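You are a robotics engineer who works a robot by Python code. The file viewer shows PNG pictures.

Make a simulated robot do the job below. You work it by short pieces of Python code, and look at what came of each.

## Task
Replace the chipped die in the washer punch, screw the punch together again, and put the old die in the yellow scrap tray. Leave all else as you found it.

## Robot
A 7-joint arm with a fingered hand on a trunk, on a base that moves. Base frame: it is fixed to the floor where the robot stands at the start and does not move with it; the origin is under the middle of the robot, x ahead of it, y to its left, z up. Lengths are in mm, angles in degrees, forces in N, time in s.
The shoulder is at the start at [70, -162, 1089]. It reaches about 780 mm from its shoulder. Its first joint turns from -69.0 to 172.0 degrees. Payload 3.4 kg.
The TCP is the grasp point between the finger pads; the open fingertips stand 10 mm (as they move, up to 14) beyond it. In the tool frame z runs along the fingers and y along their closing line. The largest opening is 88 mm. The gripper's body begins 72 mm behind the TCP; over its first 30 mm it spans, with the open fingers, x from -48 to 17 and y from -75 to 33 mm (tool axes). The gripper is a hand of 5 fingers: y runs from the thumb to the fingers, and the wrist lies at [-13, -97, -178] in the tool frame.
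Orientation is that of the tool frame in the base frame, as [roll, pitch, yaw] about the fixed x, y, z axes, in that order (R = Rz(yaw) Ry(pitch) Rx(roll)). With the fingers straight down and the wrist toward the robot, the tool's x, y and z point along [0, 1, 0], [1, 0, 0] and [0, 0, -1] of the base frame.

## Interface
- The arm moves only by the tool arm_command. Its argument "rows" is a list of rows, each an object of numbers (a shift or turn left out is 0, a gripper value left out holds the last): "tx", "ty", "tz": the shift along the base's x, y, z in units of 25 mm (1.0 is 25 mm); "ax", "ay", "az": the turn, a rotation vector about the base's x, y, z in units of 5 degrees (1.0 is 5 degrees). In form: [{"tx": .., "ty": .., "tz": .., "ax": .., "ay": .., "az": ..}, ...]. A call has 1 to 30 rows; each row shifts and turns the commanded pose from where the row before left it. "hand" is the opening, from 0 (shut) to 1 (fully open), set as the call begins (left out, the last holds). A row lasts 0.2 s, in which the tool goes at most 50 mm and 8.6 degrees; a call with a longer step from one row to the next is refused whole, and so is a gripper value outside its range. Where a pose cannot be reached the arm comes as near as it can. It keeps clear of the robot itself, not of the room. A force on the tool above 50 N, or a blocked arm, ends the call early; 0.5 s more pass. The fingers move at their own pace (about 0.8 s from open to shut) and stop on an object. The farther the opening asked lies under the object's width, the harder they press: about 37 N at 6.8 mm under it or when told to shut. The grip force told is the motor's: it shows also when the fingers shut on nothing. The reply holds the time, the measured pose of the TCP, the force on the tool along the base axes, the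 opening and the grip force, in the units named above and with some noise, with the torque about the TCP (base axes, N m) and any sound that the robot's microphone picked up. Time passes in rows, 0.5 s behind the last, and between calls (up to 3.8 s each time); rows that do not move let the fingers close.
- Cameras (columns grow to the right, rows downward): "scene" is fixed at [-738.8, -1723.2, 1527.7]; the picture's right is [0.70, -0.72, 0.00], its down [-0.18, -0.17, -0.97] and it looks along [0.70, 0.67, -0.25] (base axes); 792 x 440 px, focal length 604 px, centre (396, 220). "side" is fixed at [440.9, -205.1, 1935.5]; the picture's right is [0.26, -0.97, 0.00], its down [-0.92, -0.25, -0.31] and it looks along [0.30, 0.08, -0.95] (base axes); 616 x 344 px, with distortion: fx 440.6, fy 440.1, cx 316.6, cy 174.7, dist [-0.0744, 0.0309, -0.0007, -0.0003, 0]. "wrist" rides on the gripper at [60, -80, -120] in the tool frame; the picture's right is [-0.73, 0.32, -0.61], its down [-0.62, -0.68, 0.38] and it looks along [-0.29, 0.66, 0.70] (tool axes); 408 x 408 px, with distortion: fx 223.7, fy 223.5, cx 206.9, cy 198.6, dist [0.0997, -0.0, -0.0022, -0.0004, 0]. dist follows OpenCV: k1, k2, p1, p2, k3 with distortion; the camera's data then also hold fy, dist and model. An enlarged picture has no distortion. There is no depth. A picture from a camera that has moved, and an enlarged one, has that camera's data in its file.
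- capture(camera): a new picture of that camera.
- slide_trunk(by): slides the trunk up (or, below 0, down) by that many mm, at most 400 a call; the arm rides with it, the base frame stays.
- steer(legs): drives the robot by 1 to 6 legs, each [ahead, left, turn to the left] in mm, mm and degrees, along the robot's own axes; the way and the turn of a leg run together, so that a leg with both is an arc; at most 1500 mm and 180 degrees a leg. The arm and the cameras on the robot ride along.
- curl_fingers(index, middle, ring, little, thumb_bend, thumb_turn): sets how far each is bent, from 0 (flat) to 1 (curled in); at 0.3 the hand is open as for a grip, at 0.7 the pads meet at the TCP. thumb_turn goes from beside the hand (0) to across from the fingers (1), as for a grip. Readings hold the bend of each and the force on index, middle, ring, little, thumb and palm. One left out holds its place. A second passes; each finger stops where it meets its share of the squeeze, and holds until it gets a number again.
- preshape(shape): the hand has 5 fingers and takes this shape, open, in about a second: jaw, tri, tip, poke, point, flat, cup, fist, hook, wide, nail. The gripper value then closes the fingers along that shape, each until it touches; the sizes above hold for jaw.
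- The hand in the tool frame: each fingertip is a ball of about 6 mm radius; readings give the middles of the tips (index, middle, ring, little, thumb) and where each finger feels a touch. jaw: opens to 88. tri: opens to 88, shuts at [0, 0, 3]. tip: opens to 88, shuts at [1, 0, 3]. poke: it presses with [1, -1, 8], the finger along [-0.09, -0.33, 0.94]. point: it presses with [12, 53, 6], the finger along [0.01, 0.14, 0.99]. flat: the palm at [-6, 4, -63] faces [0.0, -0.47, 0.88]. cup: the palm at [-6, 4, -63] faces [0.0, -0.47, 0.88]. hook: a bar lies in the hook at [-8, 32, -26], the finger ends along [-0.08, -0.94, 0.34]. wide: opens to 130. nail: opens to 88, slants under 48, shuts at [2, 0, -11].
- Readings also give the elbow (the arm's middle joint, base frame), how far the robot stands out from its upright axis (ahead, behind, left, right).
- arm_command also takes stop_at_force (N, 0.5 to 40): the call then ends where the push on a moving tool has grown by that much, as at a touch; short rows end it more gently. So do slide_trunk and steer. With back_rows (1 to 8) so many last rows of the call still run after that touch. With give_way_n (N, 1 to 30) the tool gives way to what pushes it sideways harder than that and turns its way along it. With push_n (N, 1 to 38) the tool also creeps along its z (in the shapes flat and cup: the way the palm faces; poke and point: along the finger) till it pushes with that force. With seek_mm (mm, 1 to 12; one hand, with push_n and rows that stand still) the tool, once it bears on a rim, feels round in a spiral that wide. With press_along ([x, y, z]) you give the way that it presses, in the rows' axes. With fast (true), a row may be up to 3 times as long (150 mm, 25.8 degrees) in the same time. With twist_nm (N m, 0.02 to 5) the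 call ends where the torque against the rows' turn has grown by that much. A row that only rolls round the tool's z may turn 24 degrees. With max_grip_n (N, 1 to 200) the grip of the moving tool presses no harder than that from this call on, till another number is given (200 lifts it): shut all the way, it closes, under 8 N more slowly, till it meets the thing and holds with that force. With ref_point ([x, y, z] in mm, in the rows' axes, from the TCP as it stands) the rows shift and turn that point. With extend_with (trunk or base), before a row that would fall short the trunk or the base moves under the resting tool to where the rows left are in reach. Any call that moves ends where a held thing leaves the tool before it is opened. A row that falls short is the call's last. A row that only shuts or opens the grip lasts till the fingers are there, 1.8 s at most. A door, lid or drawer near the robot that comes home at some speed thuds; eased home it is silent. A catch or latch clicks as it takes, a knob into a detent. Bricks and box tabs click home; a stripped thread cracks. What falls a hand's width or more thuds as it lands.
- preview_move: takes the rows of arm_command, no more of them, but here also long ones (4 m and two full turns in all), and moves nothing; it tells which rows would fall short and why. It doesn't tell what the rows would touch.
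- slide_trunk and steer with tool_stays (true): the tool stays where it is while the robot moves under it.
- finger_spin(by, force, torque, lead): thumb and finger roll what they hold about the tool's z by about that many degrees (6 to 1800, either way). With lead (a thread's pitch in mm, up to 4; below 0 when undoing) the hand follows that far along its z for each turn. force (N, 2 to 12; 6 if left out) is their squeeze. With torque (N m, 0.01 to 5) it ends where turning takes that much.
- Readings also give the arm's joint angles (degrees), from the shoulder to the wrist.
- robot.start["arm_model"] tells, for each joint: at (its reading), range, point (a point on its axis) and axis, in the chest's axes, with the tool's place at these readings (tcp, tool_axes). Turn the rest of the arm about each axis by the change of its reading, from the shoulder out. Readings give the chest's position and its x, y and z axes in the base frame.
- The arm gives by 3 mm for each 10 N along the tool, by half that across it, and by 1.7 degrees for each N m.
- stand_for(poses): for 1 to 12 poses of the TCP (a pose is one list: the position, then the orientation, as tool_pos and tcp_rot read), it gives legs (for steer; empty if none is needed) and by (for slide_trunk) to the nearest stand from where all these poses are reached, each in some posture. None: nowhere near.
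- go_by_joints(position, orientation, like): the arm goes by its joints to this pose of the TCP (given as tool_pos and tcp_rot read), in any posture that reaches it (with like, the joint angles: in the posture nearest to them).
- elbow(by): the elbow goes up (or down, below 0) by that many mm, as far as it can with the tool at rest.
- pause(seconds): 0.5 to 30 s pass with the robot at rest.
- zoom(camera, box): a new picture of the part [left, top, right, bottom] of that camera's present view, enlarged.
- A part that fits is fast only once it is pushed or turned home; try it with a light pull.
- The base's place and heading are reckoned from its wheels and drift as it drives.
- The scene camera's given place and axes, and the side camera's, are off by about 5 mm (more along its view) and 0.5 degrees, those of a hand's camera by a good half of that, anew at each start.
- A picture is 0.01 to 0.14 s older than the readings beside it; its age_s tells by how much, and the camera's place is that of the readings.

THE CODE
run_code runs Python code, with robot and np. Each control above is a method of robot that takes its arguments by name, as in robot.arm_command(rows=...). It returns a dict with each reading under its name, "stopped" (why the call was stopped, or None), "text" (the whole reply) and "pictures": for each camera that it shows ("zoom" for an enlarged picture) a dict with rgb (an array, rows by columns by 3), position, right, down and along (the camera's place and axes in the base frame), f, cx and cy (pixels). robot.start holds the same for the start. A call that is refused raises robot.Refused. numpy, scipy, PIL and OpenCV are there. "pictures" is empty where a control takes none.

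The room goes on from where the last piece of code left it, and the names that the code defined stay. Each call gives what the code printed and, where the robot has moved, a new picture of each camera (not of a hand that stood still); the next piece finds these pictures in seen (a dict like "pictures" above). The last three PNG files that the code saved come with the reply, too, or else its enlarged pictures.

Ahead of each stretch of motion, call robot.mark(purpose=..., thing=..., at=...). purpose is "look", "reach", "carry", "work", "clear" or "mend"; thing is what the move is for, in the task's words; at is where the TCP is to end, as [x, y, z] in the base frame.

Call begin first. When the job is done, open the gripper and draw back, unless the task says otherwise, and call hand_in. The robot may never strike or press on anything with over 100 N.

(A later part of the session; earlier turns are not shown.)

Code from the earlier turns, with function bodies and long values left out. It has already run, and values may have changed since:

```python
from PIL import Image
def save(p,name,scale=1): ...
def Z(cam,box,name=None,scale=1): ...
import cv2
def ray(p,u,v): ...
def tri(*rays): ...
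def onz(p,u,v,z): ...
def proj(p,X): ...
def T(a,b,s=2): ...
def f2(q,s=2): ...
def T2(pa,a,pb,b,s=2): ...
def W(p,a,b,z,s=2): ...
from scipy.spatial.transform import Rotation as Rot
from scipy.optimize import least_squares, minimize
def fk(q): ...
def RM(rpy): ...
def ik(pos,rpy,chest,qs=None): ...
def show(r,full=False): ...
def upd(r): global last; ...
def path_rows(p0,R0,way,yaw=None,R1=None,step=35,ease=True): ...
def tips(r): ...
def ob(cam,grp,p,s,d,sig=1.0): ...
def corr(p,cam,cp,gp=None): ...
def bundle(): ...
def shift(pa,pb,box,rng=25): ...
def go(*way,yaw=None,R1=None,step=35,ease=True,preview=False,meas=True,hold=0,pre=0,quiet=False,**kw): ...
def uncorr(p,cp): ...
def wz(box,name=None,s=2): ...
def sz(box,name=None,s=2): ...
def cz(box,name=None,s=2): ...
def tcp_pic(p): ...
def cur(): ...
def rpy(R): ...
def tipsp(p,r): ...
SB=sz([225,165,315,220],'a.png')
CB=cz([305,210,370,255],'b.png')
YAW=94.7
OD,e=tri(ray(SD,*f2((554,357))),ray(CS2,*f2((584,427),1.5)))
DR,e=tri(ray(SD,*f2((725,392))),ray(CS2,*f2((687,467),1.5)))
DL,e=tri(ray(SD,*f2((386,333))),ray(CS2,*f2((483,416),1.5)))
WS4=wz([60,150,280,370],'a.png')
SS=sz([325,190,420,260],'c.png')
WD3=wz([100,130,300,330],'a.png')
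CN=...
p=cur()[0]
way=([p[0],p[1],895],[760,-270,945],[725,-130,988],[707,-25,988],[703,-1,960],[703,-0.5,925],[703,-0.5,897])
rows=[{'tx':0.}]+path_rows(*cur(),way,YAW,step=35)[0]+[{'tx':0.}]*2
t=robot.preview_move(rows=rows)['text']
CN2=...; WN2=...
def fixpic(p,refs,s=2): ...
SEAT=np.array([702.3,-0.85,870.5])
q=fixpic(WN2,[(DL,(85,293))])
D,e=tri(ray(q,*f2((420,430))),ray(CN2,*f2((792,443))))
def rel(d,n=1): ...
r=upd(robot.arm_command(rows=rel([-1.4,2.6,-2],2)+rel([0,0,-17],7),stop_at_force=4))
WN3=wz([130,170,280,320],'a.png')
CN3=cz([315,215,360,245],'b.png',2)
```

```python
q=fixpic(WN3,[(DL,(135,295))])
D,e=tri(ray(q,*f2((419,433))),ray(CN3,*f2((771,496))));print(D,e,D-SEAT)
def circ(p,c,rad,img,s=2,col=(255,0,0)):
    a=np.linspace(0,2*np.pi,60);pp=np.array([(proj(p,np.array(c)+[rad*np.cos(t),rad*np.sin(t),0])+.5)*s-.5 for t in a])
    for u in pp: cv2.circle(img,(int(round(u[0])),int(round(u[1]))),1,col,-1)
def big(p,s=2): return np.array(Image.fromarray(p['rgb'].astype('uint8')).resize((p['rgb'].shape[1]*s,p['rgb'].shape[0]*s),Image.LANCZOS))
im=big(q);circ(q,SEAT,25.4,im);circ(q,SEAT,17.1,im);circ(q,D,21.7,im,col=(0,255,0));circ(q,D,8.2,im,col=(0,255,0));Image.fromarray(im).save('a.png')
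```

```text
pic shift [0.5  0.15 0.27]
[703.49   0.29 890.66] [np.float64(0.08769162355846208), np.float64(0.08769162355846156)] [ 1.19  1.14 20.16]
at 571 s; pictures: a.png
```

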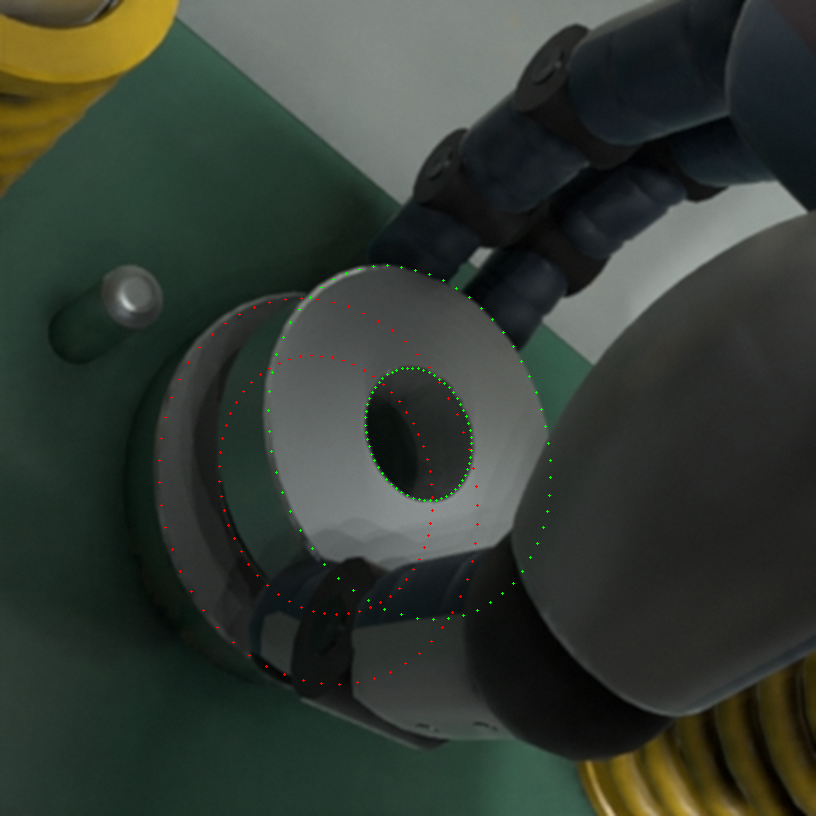

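```python
r=upd(robot.arm_command(rows=rel([-1.3,-1.4,0],2)+rel([0,0,-12],6),stop_at_force=6));show(r);print(cur()[0])
WN4=wz([130,170,280,320],'a.png');CN4=cz([315,215,360,245],'b.png',2)
```

```text
t 573.3 pos [702.7, 0.3, 882.0] rot [180.0, -0.3, 94.4] F [1.6, 1.5, 0.5] M [0.03, 0.0, -0.03] w 35.6 g 14.0 ff [6.6, 6.9, 0.1, 0.0, 12.2, 0.1] stop stopped in row 8: the force on the tool changed by as much as was asked; the commanded pose now lies on the row's line, as far along as the tool got
    ['touch: [[7.0, 18.9, 2.3], [-6.8, 19.4, 3.2], -, -, [-0.1, -22.4, 1.5]]', "joints allow a turn about the tool's z of: [110.0, -40.0]", "stopped in row 8: the force on the tool changed by as much as was asked; the commanded pose now lies on the row's line, as far along as the tool got"]
[703.19   0.28 881.76]
at 573 s; pictures: scene, wrist, side, a.png, b.png
```

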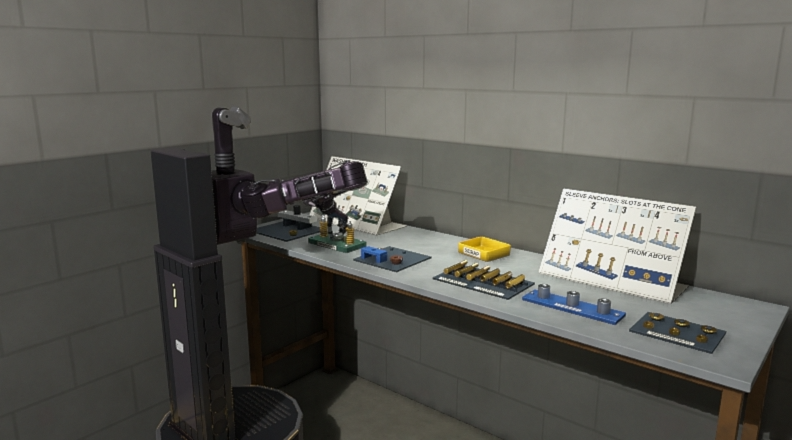

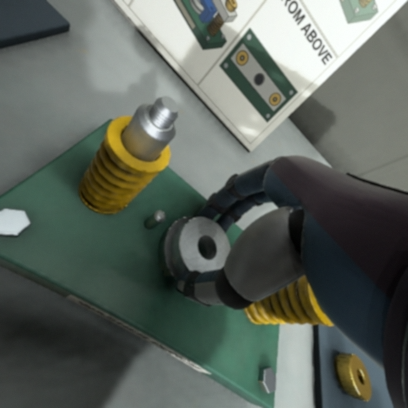

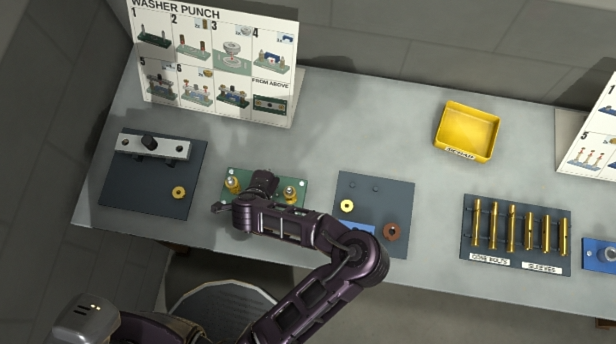

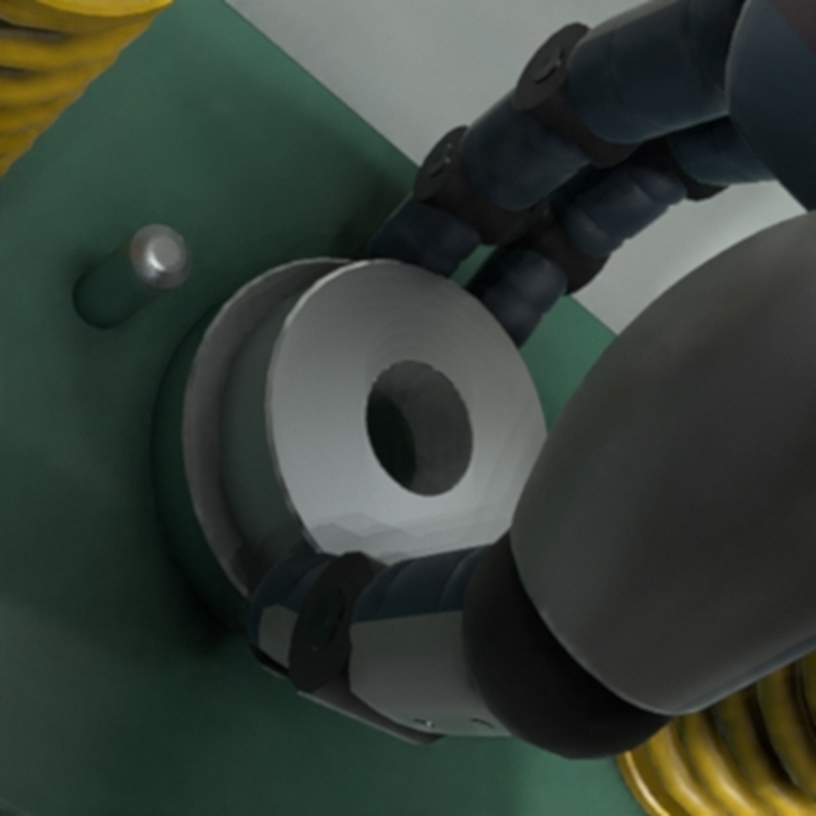

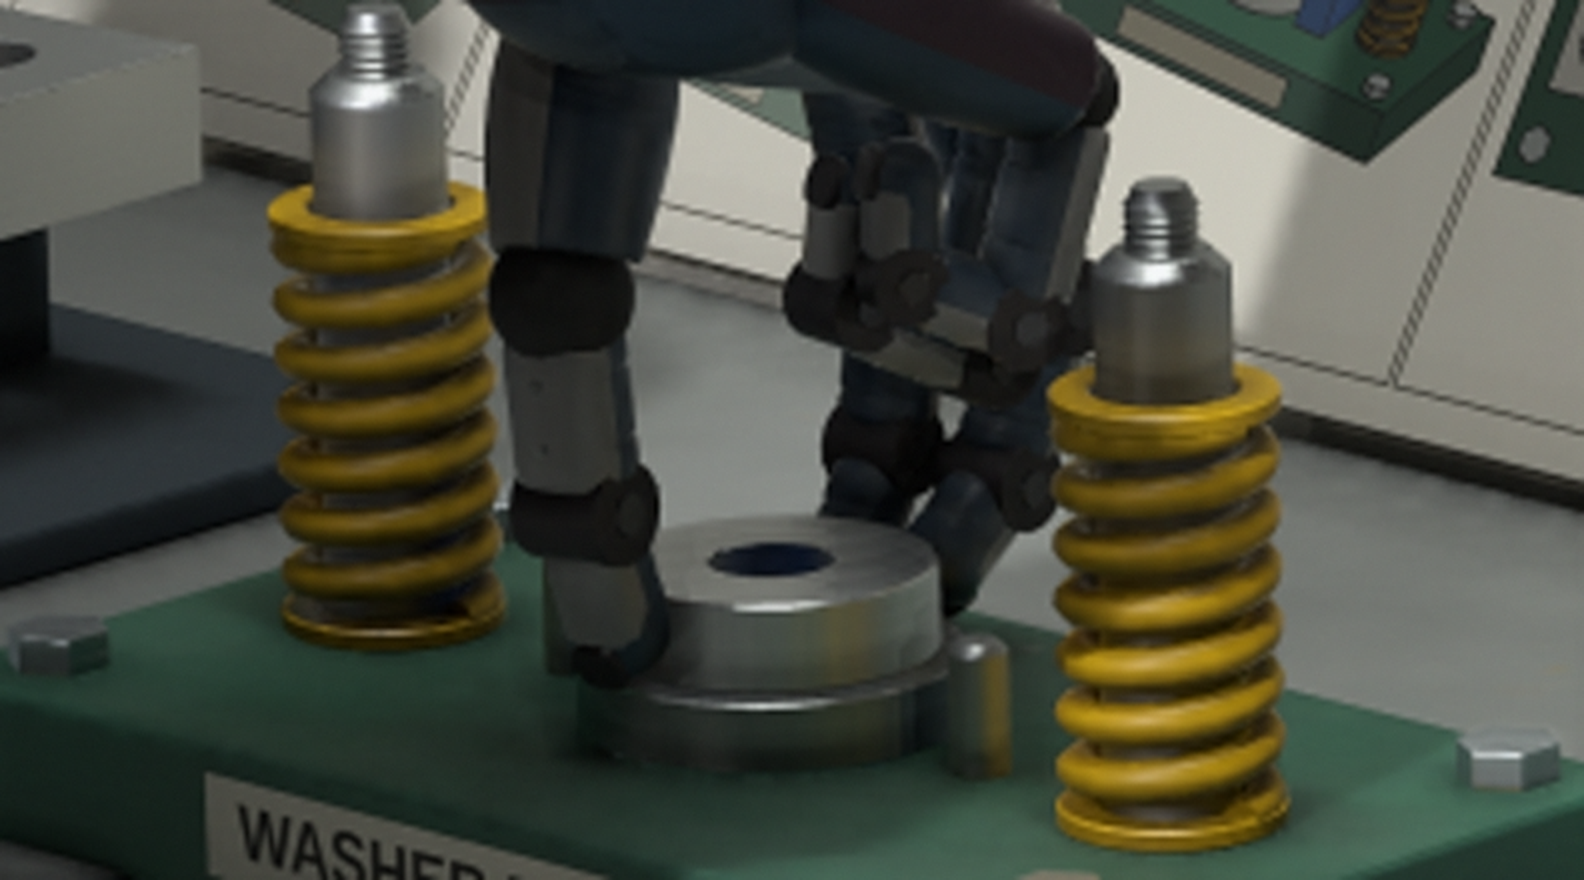

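```python
q=fixpic(WN4,[(DL,(160,256))])
D,e=tri(ray(q,*f2((419,428))),ray(CN4,*f2((772,559))));print(D,e,'old',OD)
sC,e=tri(ray(SS,*f2((442,399))),ray(CN,*f2((316,327),1.5)));print(sC,e)
sR,e=tri(ray(SS,*f2((592,427))),ray(CN,*f2((420,355),1.5)));print(sR,e)
print(onz(WS4,*f2((434,423)),sC[2]),onz(WS4,*f2((294,319)),sC[2]),onz(WD3,*f2((121,470)),sC[2]))
d=onz(SS,*f2((296,293)),sC[2])-onz(SS,*f2((637,356)),sC[2]);print(np.degrees(np.arctan2(d[1],d[0])))
```

```text
pic shift [0.16 0.22 0.06]
[702.44  -1.1  882.75] [np.float64(0.14727917643854074), np.float64(0.1472791764386247)] old [702.44  -0.78 882.36]
[ 664.47 -246.57  882.4 ] [np.float64(0.06801501270488211), np.float64(0.06801501270488902)]
[ 667.04 -283.65  882.29] [np.float64(0.005946777622737562), np.float64(0.005946777622872623)]
[ 662.81 -246.42  882.4 ] [ 660.53 -209.36  882.4 ] [ 666.08 -284.7   882.4 ]
94.07710133701475
at 573 s; pictures: none, as the robot has not moved
```

```python
p=cur()[0]
robot.mark(purpose='clear',thing='new die',at=[703,0,925])
r=go([p[0],p[1],925],pre=3,hand=0.62,step=20)
WN5=wz([100,170,280,350],'a.png')
robot.mark(purpose='reach',thing='blue stripper on the mat',at=[665,-247,881])
r=go([702,-2,970],[692,-60,985],[672,-190,965],[665.5,-243,935],[665.3,-246.8,905],yaw=94.1,step=38);print(cur()[0],rpy(cur()[1]))
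WS5=wz([60,150,280,370],'b.png');SD4=sz([220,160,315,220],'c.png')
```

```text
t 575.6 pos [701.3, -0.5, 926.7] rot [180.0, -0.3, 94.4] F [-0.1, -0.2, -0.2] M [-0.02, -0.01, 0.01] w 55.5 g 0.1 ff [0.1, 0.1, 0.0, 0.1, 0.1, 0.0] stop None
    ["joints allow a turn about the tool's z of: [110.0, -50.0]"]
t 578.3 pos [662.5, -242.4, 906.3] rot [-179.9, 0.1, 94.1] F [0.2, 0.8, 0.0] M [-0.01, 0.0, 0.01] w 55.5 g 0.1 ff [0.1, 0.0, 0.0, 0.0, 0.1, 0.0] stop None
    ["joints allow a turn about the tool's z of: [50.0, -10.0]"]
[ 663.91 -243.7   905.04] [-179.92    0.05   94.19]
at 578 s; pictures: scene, wrist, side, a.png, b.png, c.png
```

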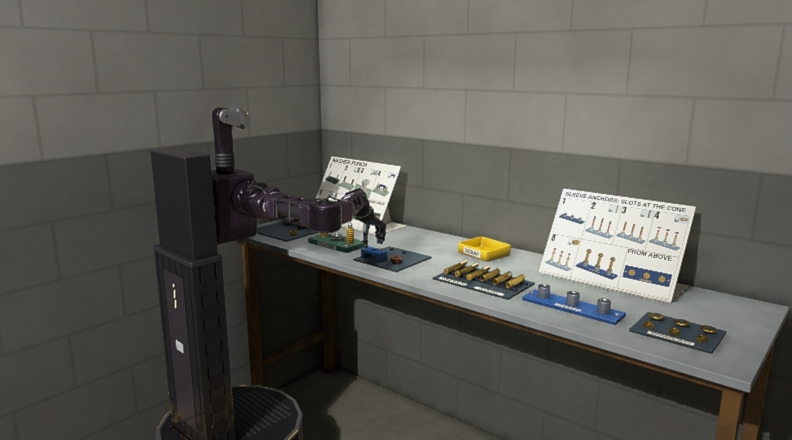

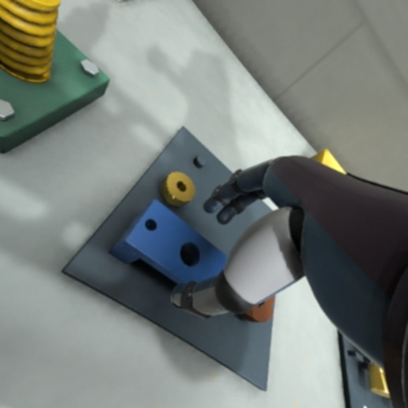

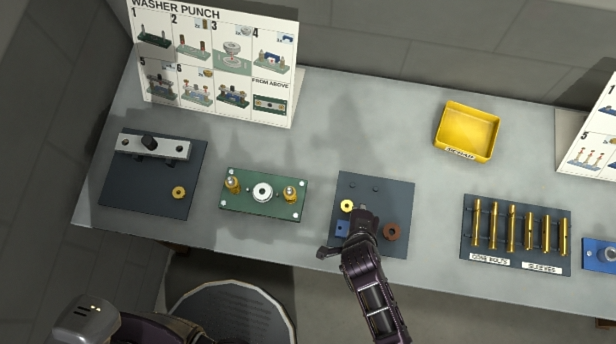

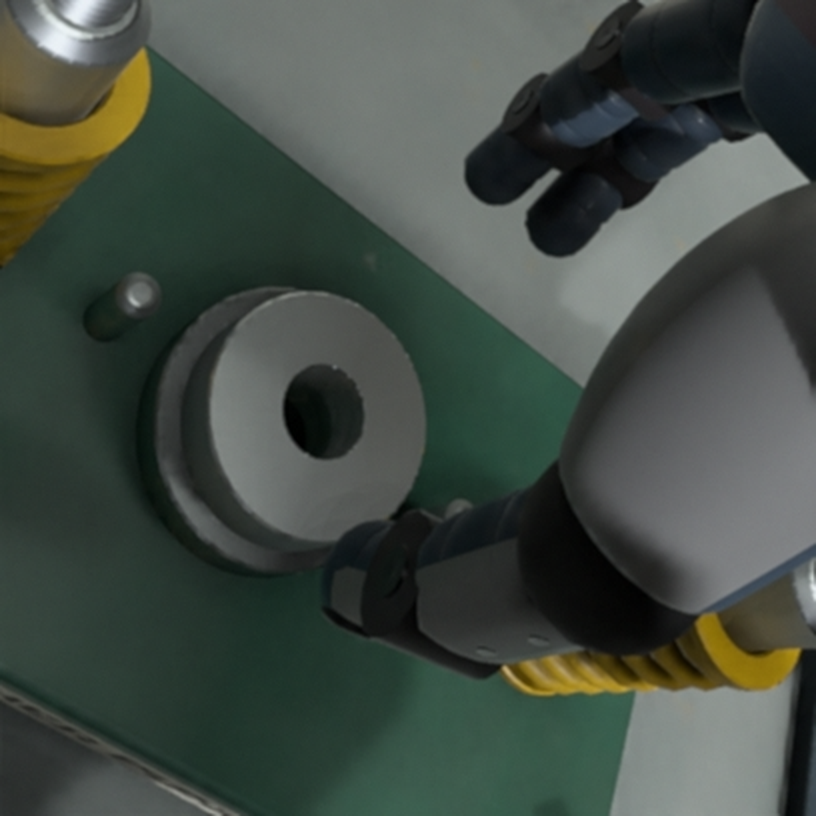

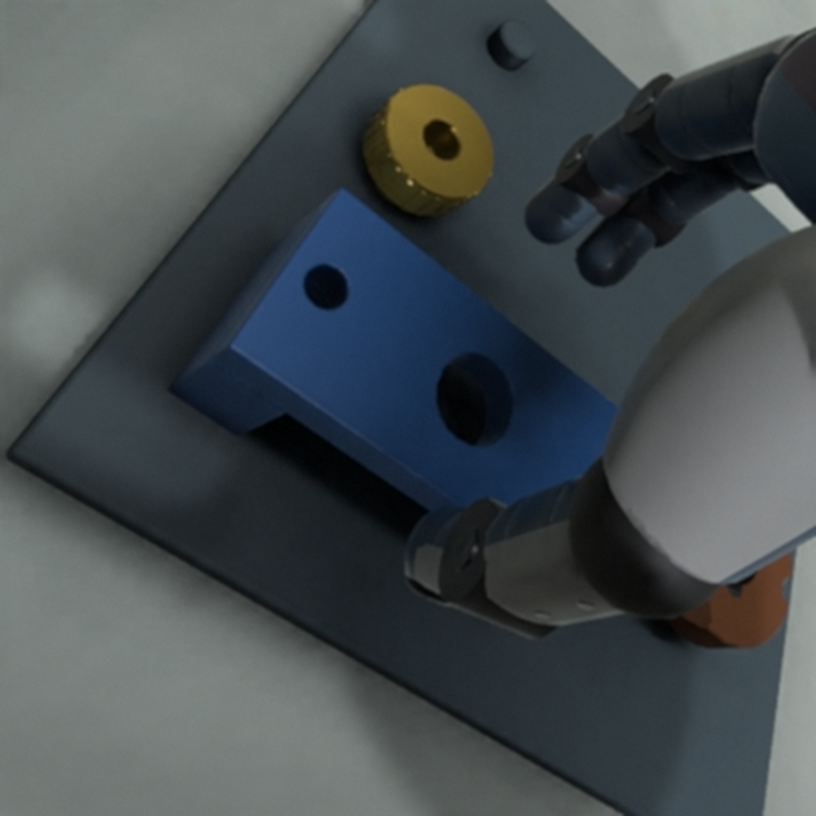

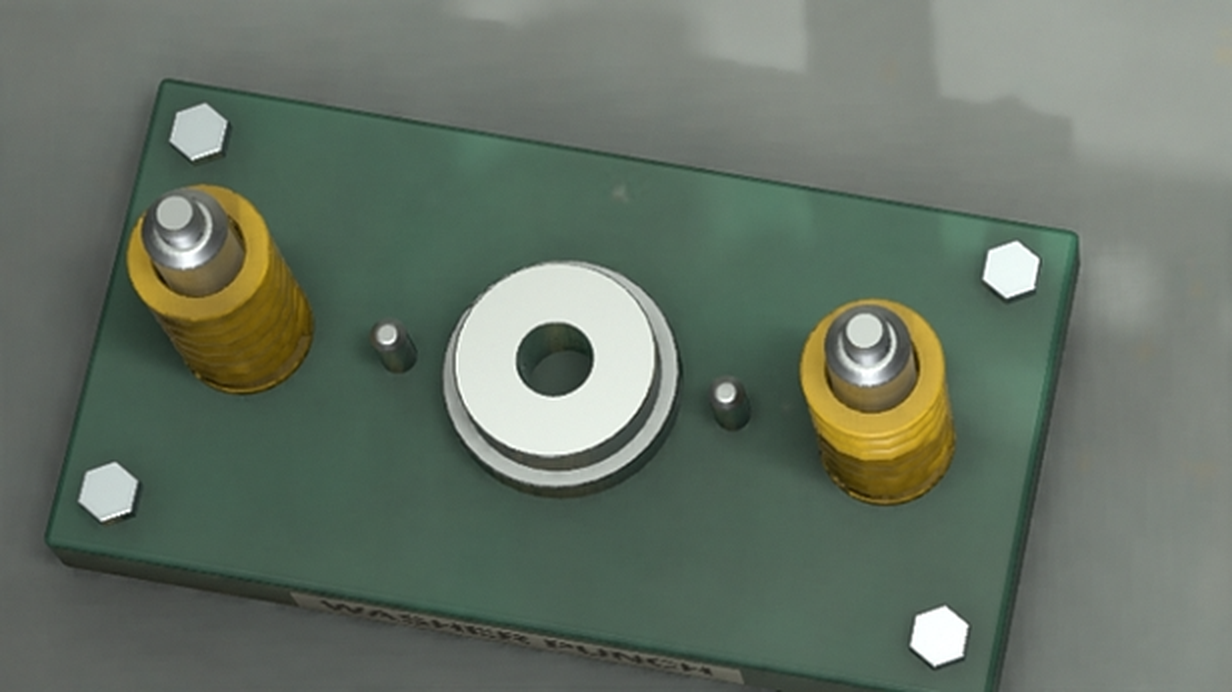

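```python
c=onz(WS5,*f2((474,398)),881.7);l=onz(WS5,*f2((326,287)),881.7);t0=tcp_pic(WS5['raw'])[0];print(c,l,t0,np.degrees(np.arctan2(*(l-c)[[1,0]])))
d=np.array([c[0]+0.8,c[1]-0.2,880.8])-t0;print(d)
r=upd(robot.arm_command(rows=rel([d[0],d[1],-8],1)+rel([0,0,d[2]+8],2)));show(r);print(cur()[0])
r=upd(robot.arm_command(rows=[{'tx':0.}]*7,hand=0.0,max_grip_n=14));show(r);print(r['fingertips'],cur()[0],rpy(cur()[1]))
WS6=wz([60,150,280,370],'a.png');CS6=cz([345,225,425,275],'b.png',1.5)
```

```text
[ 665.17 -246.51  881.7 ] [ 662.63 -209.51  881.7 ] [ 663.91 -243.7   905.04] 93.92060738954656
[  2.06  -3.01 -24.24]
t 579.4 pos [666.3, -245.6, 881.2] rot [-179.9, 0.1, 94.1] F [0.4, 0.0, -0.8] M [-0.01, -0.01, -0.01] w 55.5 g 0.1 ff [0.1, 0.0, 0.0, 0.0, 0.0, 0.1] stop None
    ["joints allow a turn about the tool's z of: [40.0, -10.0]"]
[ 667.13 -246.88  882.43]
t 581.5 pos [665.2, -246.2, 882.7] rot [180.0, 0.1, 94.1] F [-0.8, -0.6, 0.0] M [-0.02, 0.0, 0.04] w 32.2 g 14.4 ff [6.6, 6.4, 0.0, 0.0, 13.7, 0.1] stop None
    ['mean force: [-0.3, -0.22, 0.04]', 'touch: [[7.4, 17.6, 3.0], [-8.0, 17.7, 2.7], -, -, [-0.3, -21.4, 3.3]]', "joints allow a turn about the tool's z of: [40.0, -10.0]"]
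[[6.9, 21.4, 3.1], [-8.2, 20.9, 3.4], [-20.4, -5.6, -53.1], [-31.3, -6.1, -57.4], [0.5, -26.3, 2.8]] [ 665.13 -246.96  882.43] [179.96   0.16  94.24]
at 582 s; pictures: scene, wrist, side, a.png, b.png
```

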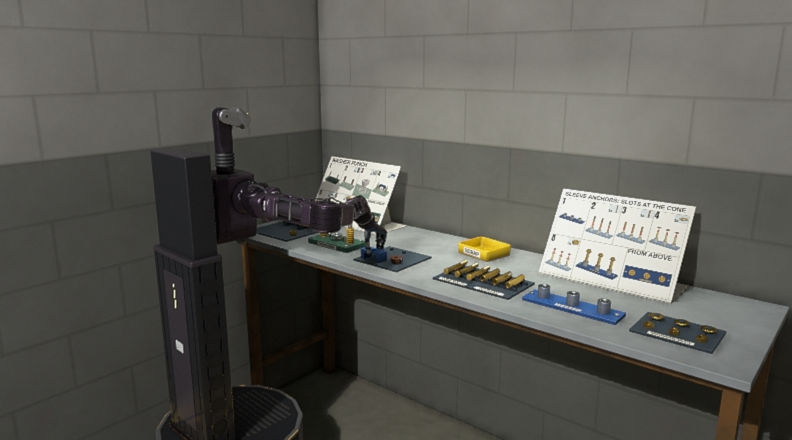

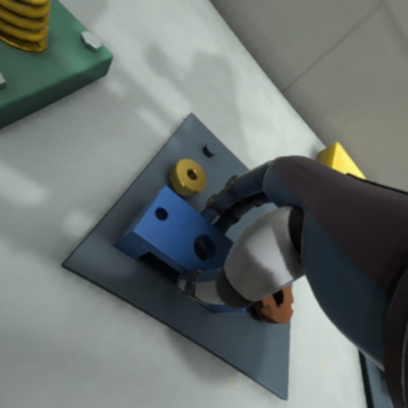

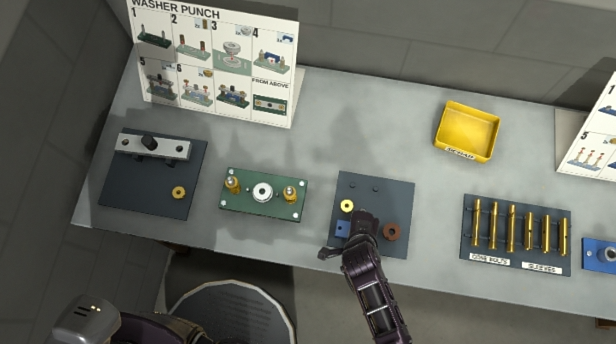

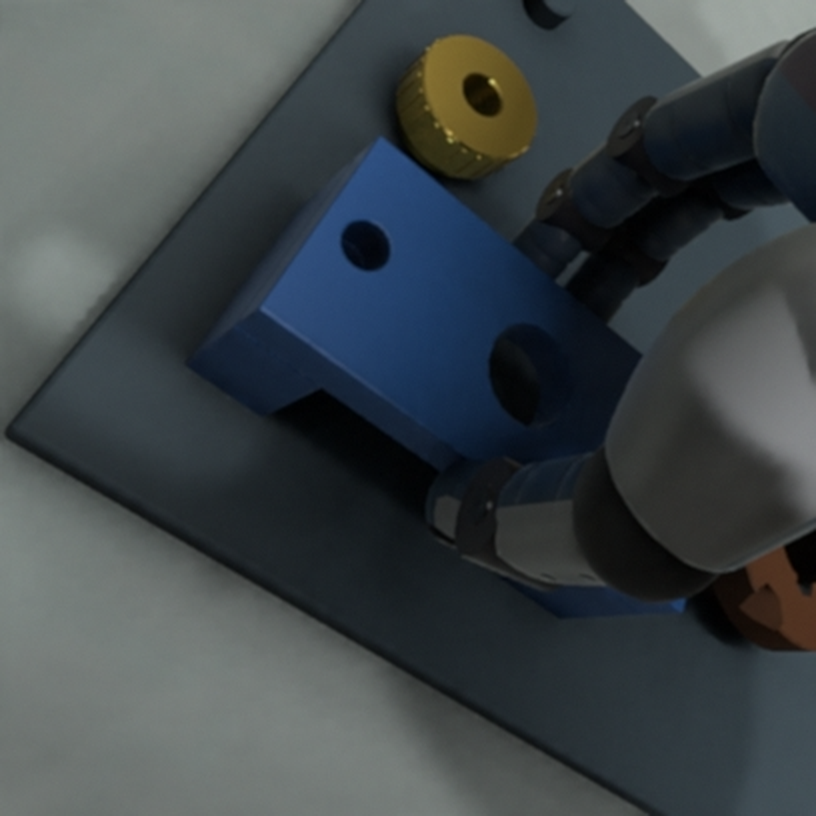

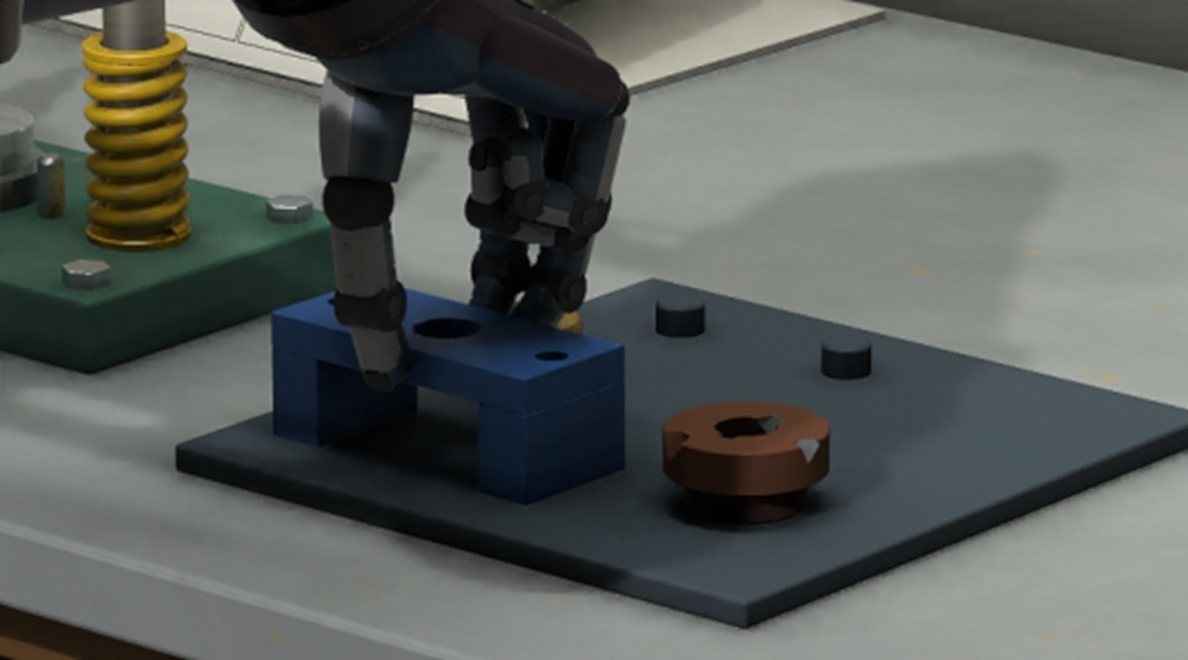

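```python
robot.mark(purpose='carry',thing='blue stripper onto its dowels over the new die',at=[703,-1,896])
p=cur()[0]
way=([p[0],p[1],910],[670,-205,965],[685,-120,1002],[700,-20,1002],[703.5,-1.5,985],[703.5,-1.5,950],[703.5,-1.5,918.5])
rows=path_rows(*cur(),way,YAW,step=28)[0]+[{'tx':0.}]*2
t=robot.preview_move(rows=rows)['text'];print(t)
if t.startswith('every row'):
    r=upd(robot.arm_command(rows=rows));show(r);print(r['fingertips'],cur()[0],rpy(cur()[1]))
    WS7=wz([60,150,280,370],'a.png');CS7=cz([315,215,360,245],'b.png',2);SS7=sz([235,165,300,210],'c.png')
```

```text
every row is in reach
fingertips at the last pose, as now bent (base frame): [[725.0, 7.0, 914.0], [726.0, -8.0, 914.0], [700.0, -23.0, 970.0], [701.0, -33.0, 975.0], [678.0, -4.0, 914.0]]
t 585.6 pos [706.1, -1.2, 916.1] rot [-180.0, 0.2, 94.6] F [-0.6, -0.3, -4.9] M [0.02, 0.0, -0.03] w 32.3 g 13.7 ff [6.5, 6.6, 0.0, 0.0, 12.8, 0.1] stop None
    ['mean force: [0.08, -0.06, -4.6]', 'touch: [[7.4, 18.6, 2.4], [-8.2, 18.3, 2.8], -, -, [-0.9, -21.2, 3.0]]', "joints allow a turn about the tool's z of: [110.0, -50.0]"]
[[6.9, 20.6, 4.7], [-8.2, 20.9, 3.4], [-20.9, -3.6, -55.0], [-30.6, -3.7, -58.9], [0.5, -26.3, 2.8]] [706.35  -2.15 916.79] [-179.79    0.27   94.69]
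at 586 s; pictures: scene, wrist, side, a.png, b.png, c.png
```

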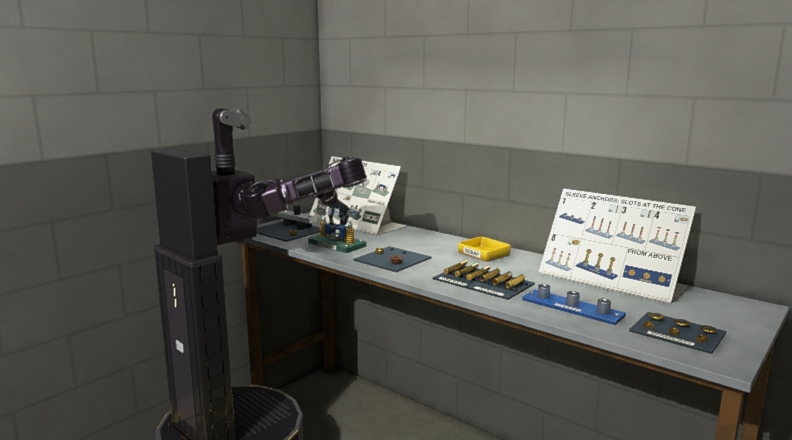

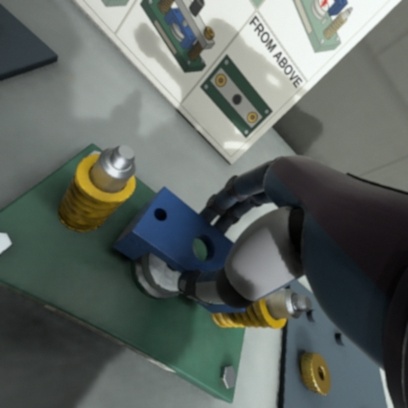

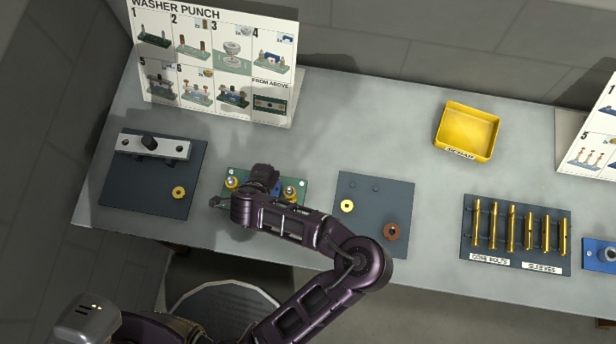

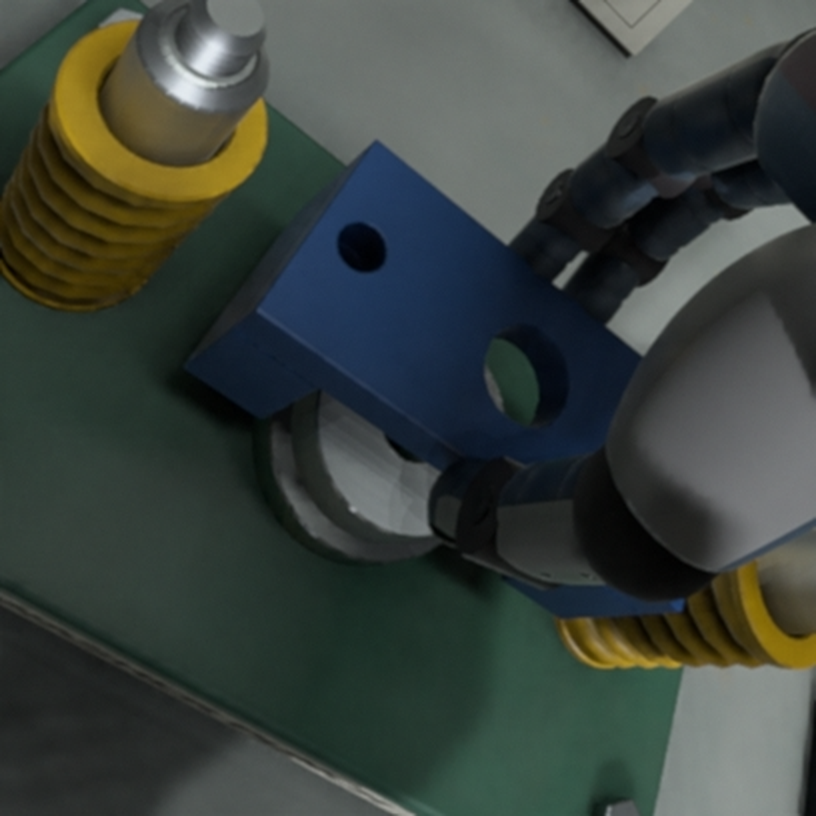

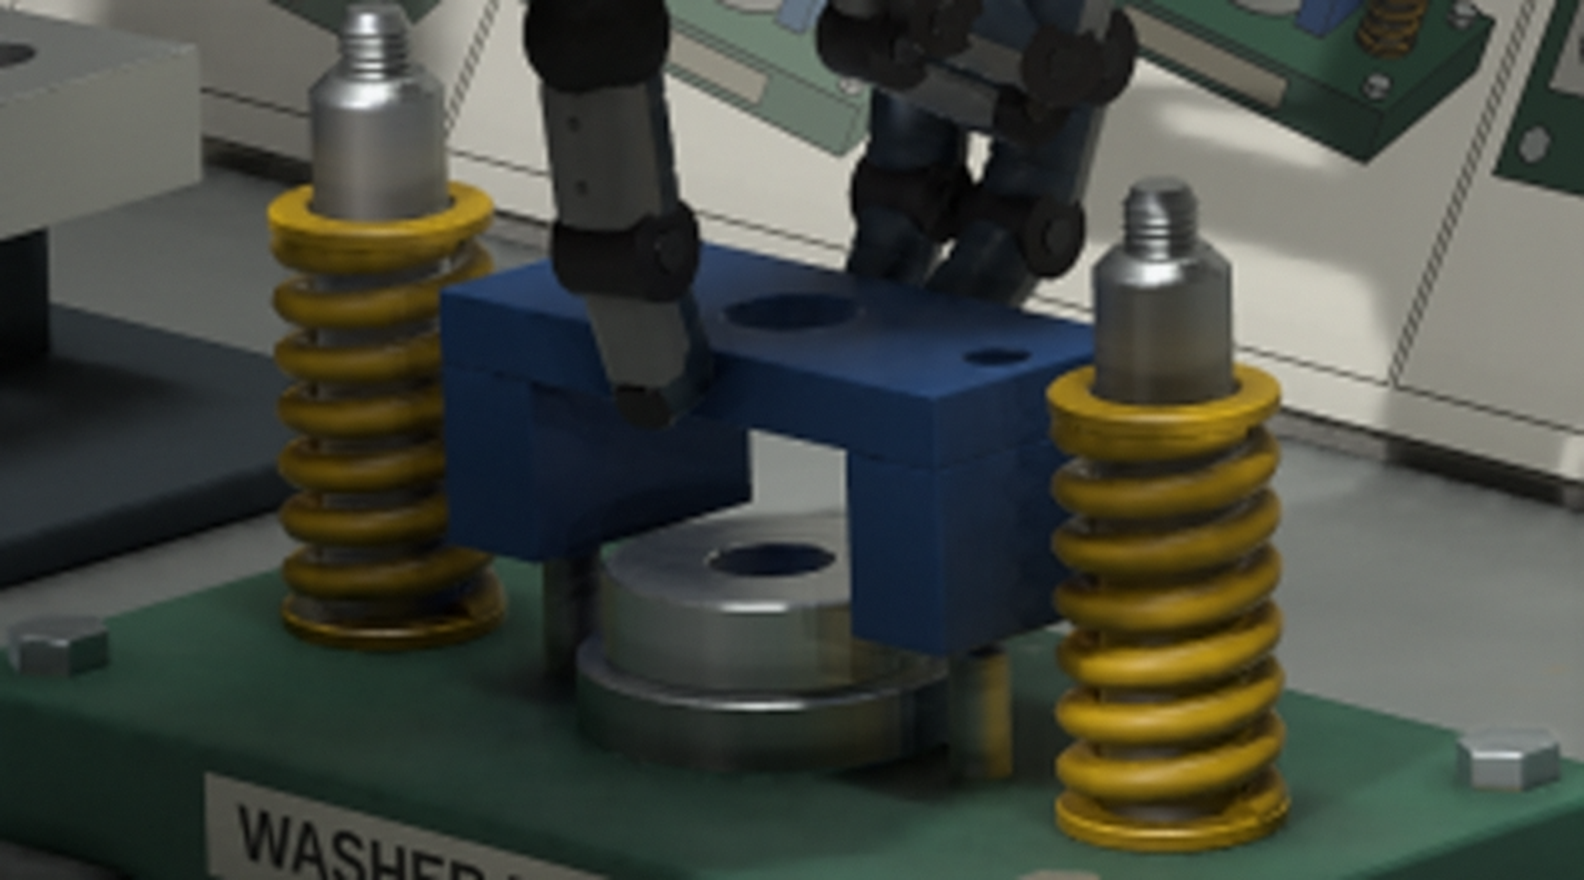

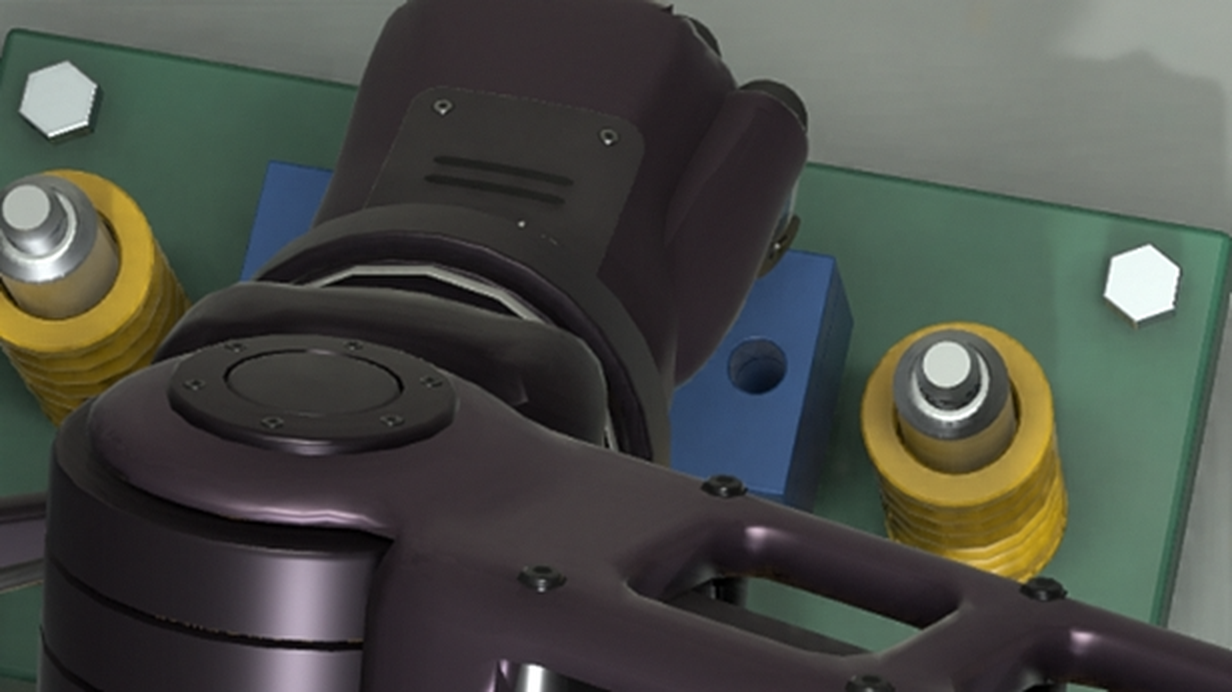

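```python
CEN=np.array([702.35,-0.8]);AXY=94.7
def fitbody(model,obs,x0,prior=(3,3)):
    """pose [x,y,z,rx,ry,yaw]; model: u along the punch's axis (to the left), v ahead, w up"""
    def RR(x): return Rot.from_rotvec(np.radians([x[3],x[4],0])).as_matrix()@Rot.from_euler('z',x[5],degrees=True).as_matrix()@np.diag([1,-1,1])
    def res(x):
        R=RR(x);o=[]
        for p,s,d,sg in obs:
            for k,uv in d.items(): o+=list((proj(p,x[:3]+R@np.array(model[k]))-f2(uv,s))/sg)
        return np.r_[o,x[3]/prior[0],x[4]/prior[1]]
    s=least_squares(res,x0);print('res',np.round(s.fun,1));print('pose',s.x)
    return s.x,lambda m:s.x[:3]+RR(s.x)@np.array(m)
SM={'C':(0,0,0),'L':(37.45,0,0),'R':(-37.45,0,0),'BL':(45.5,19.5,0),'BR':(-45.5,19.5,0),'FR':(-45.5,-19.5,0),'FL':(45.5,-19.5,0),'FRb':(-45.5,-19.5,-34.2),'FLb':(45.5,-19.5,-34.2)}
STL=np.array([696.45,70.8,945.6]);STR=np.array([708.37,-72.1,945.6])
q=fixpic(WS7,[(STL,(236,12))])
x,fn=fitbody(SM,[(SS7,2,{'R':(757,365),'BL':(270,161),'BR':(835,257)},1),(CS7,2,{'R':(997,356),'C':(791,312),'FR':(935,398),'FL':(441,293),'FRb':(942,657)},1.3),(q,2,{'C':(526,376),'L':(362,247),'BL':(377,140),'FL':(258,311),'FLb':(184,368)},2)],np.array([705,-1,917,0,0,94.7]))
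print('bottom holes',fn((37.45,0,-34.2))-DL,fn((-37.45,0,-34.2))-DR)
print('check: as found');x0_,fn0=fitbody(SM,[(SB,2,{'C':(510,308),'L':(323,276),'R':(698,342),'BL':(305,177),'BR':(758,254),'FR':(719,444),'FRb':(732,488)},1),(CB,2,{'C':(777,407),'L':(642,374),'R':(912,440),'FR':(873,471),'FRb':(878,640),'FL':(543,388)},1)],np.array([702,-1,896,0,0,94.7]))
```

```text
pic shift [ 0.32 -0.13  0.23]
res [ 0.1  0.4  0.4  0.3 -1.   0.2  0.   0.5  0.4  0.5 -0.1  0.  -0.  -0.8
  0.8 -0.6  0.1 -0.4 -0.3  0.1 -0.3  0.4 -0.3 -0.4  0.5 -0.5 -0.3  0. ]
pose [705.37  -2.59 915.77  -1.04   0.01  94.39]
bottom holes [ 3.21 -2.6   2.4 ] [ 2.85 -2.52  3.81]
check: as found
res [-0.1  0.6 -0.2  0.4 -0.1 -0.1 -0.1 -0.4  0.2  0.1 -0.4  0.2  0.1 -0.3
 -0.  -0.   0.3 -0.   1.   0.3 -0.1 -0.4 -0.2  0.  -0.1  0.   0.  -0.1]
pose [702.16  -0.98 895.78   0.09  -0.34  94.64]
at 586 s; pictures: none, as the robot has not moved
```

```python
rows=rel([-3.0,1.5,0],2)
for w in rows: w.update(ax=0.5/5,az=0.12/5)
r=upd(robot.arm_command(rows=rows+rel([0,0,-24],10),stop_at_force=8));show(r);print(cur()[0])
WS8=wz([60,150,280,370],'a.png');CS8=cz([315,215,360,245],'b.png',2);SS8=sz([235,165,300,210],'c.png')
```

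```text
t 588.4 pos [702.7, -0.7, 896.7] rot [179.8, -1.0, 94.6] F [3.8, -0.3, 1.5] M [0.01, -0.02, -0.01] w 32.3 g 14.4 ff [8.0, 7.5, 0.0, 0.0, 12.5, 0.0] stop None
    ['touch: [[6.8, 18.2, 4.2], [-8.5, 17.7, 3.0], -, -, [-0.4, -22.5, 1.9]]', "joints allow a turn about the tool's z of: [120.0, -40.0]"]
[702.7  -0.7 895.9]
at 588 s; pictures: scene, wrist, side, a.png, b.png, c.png
```

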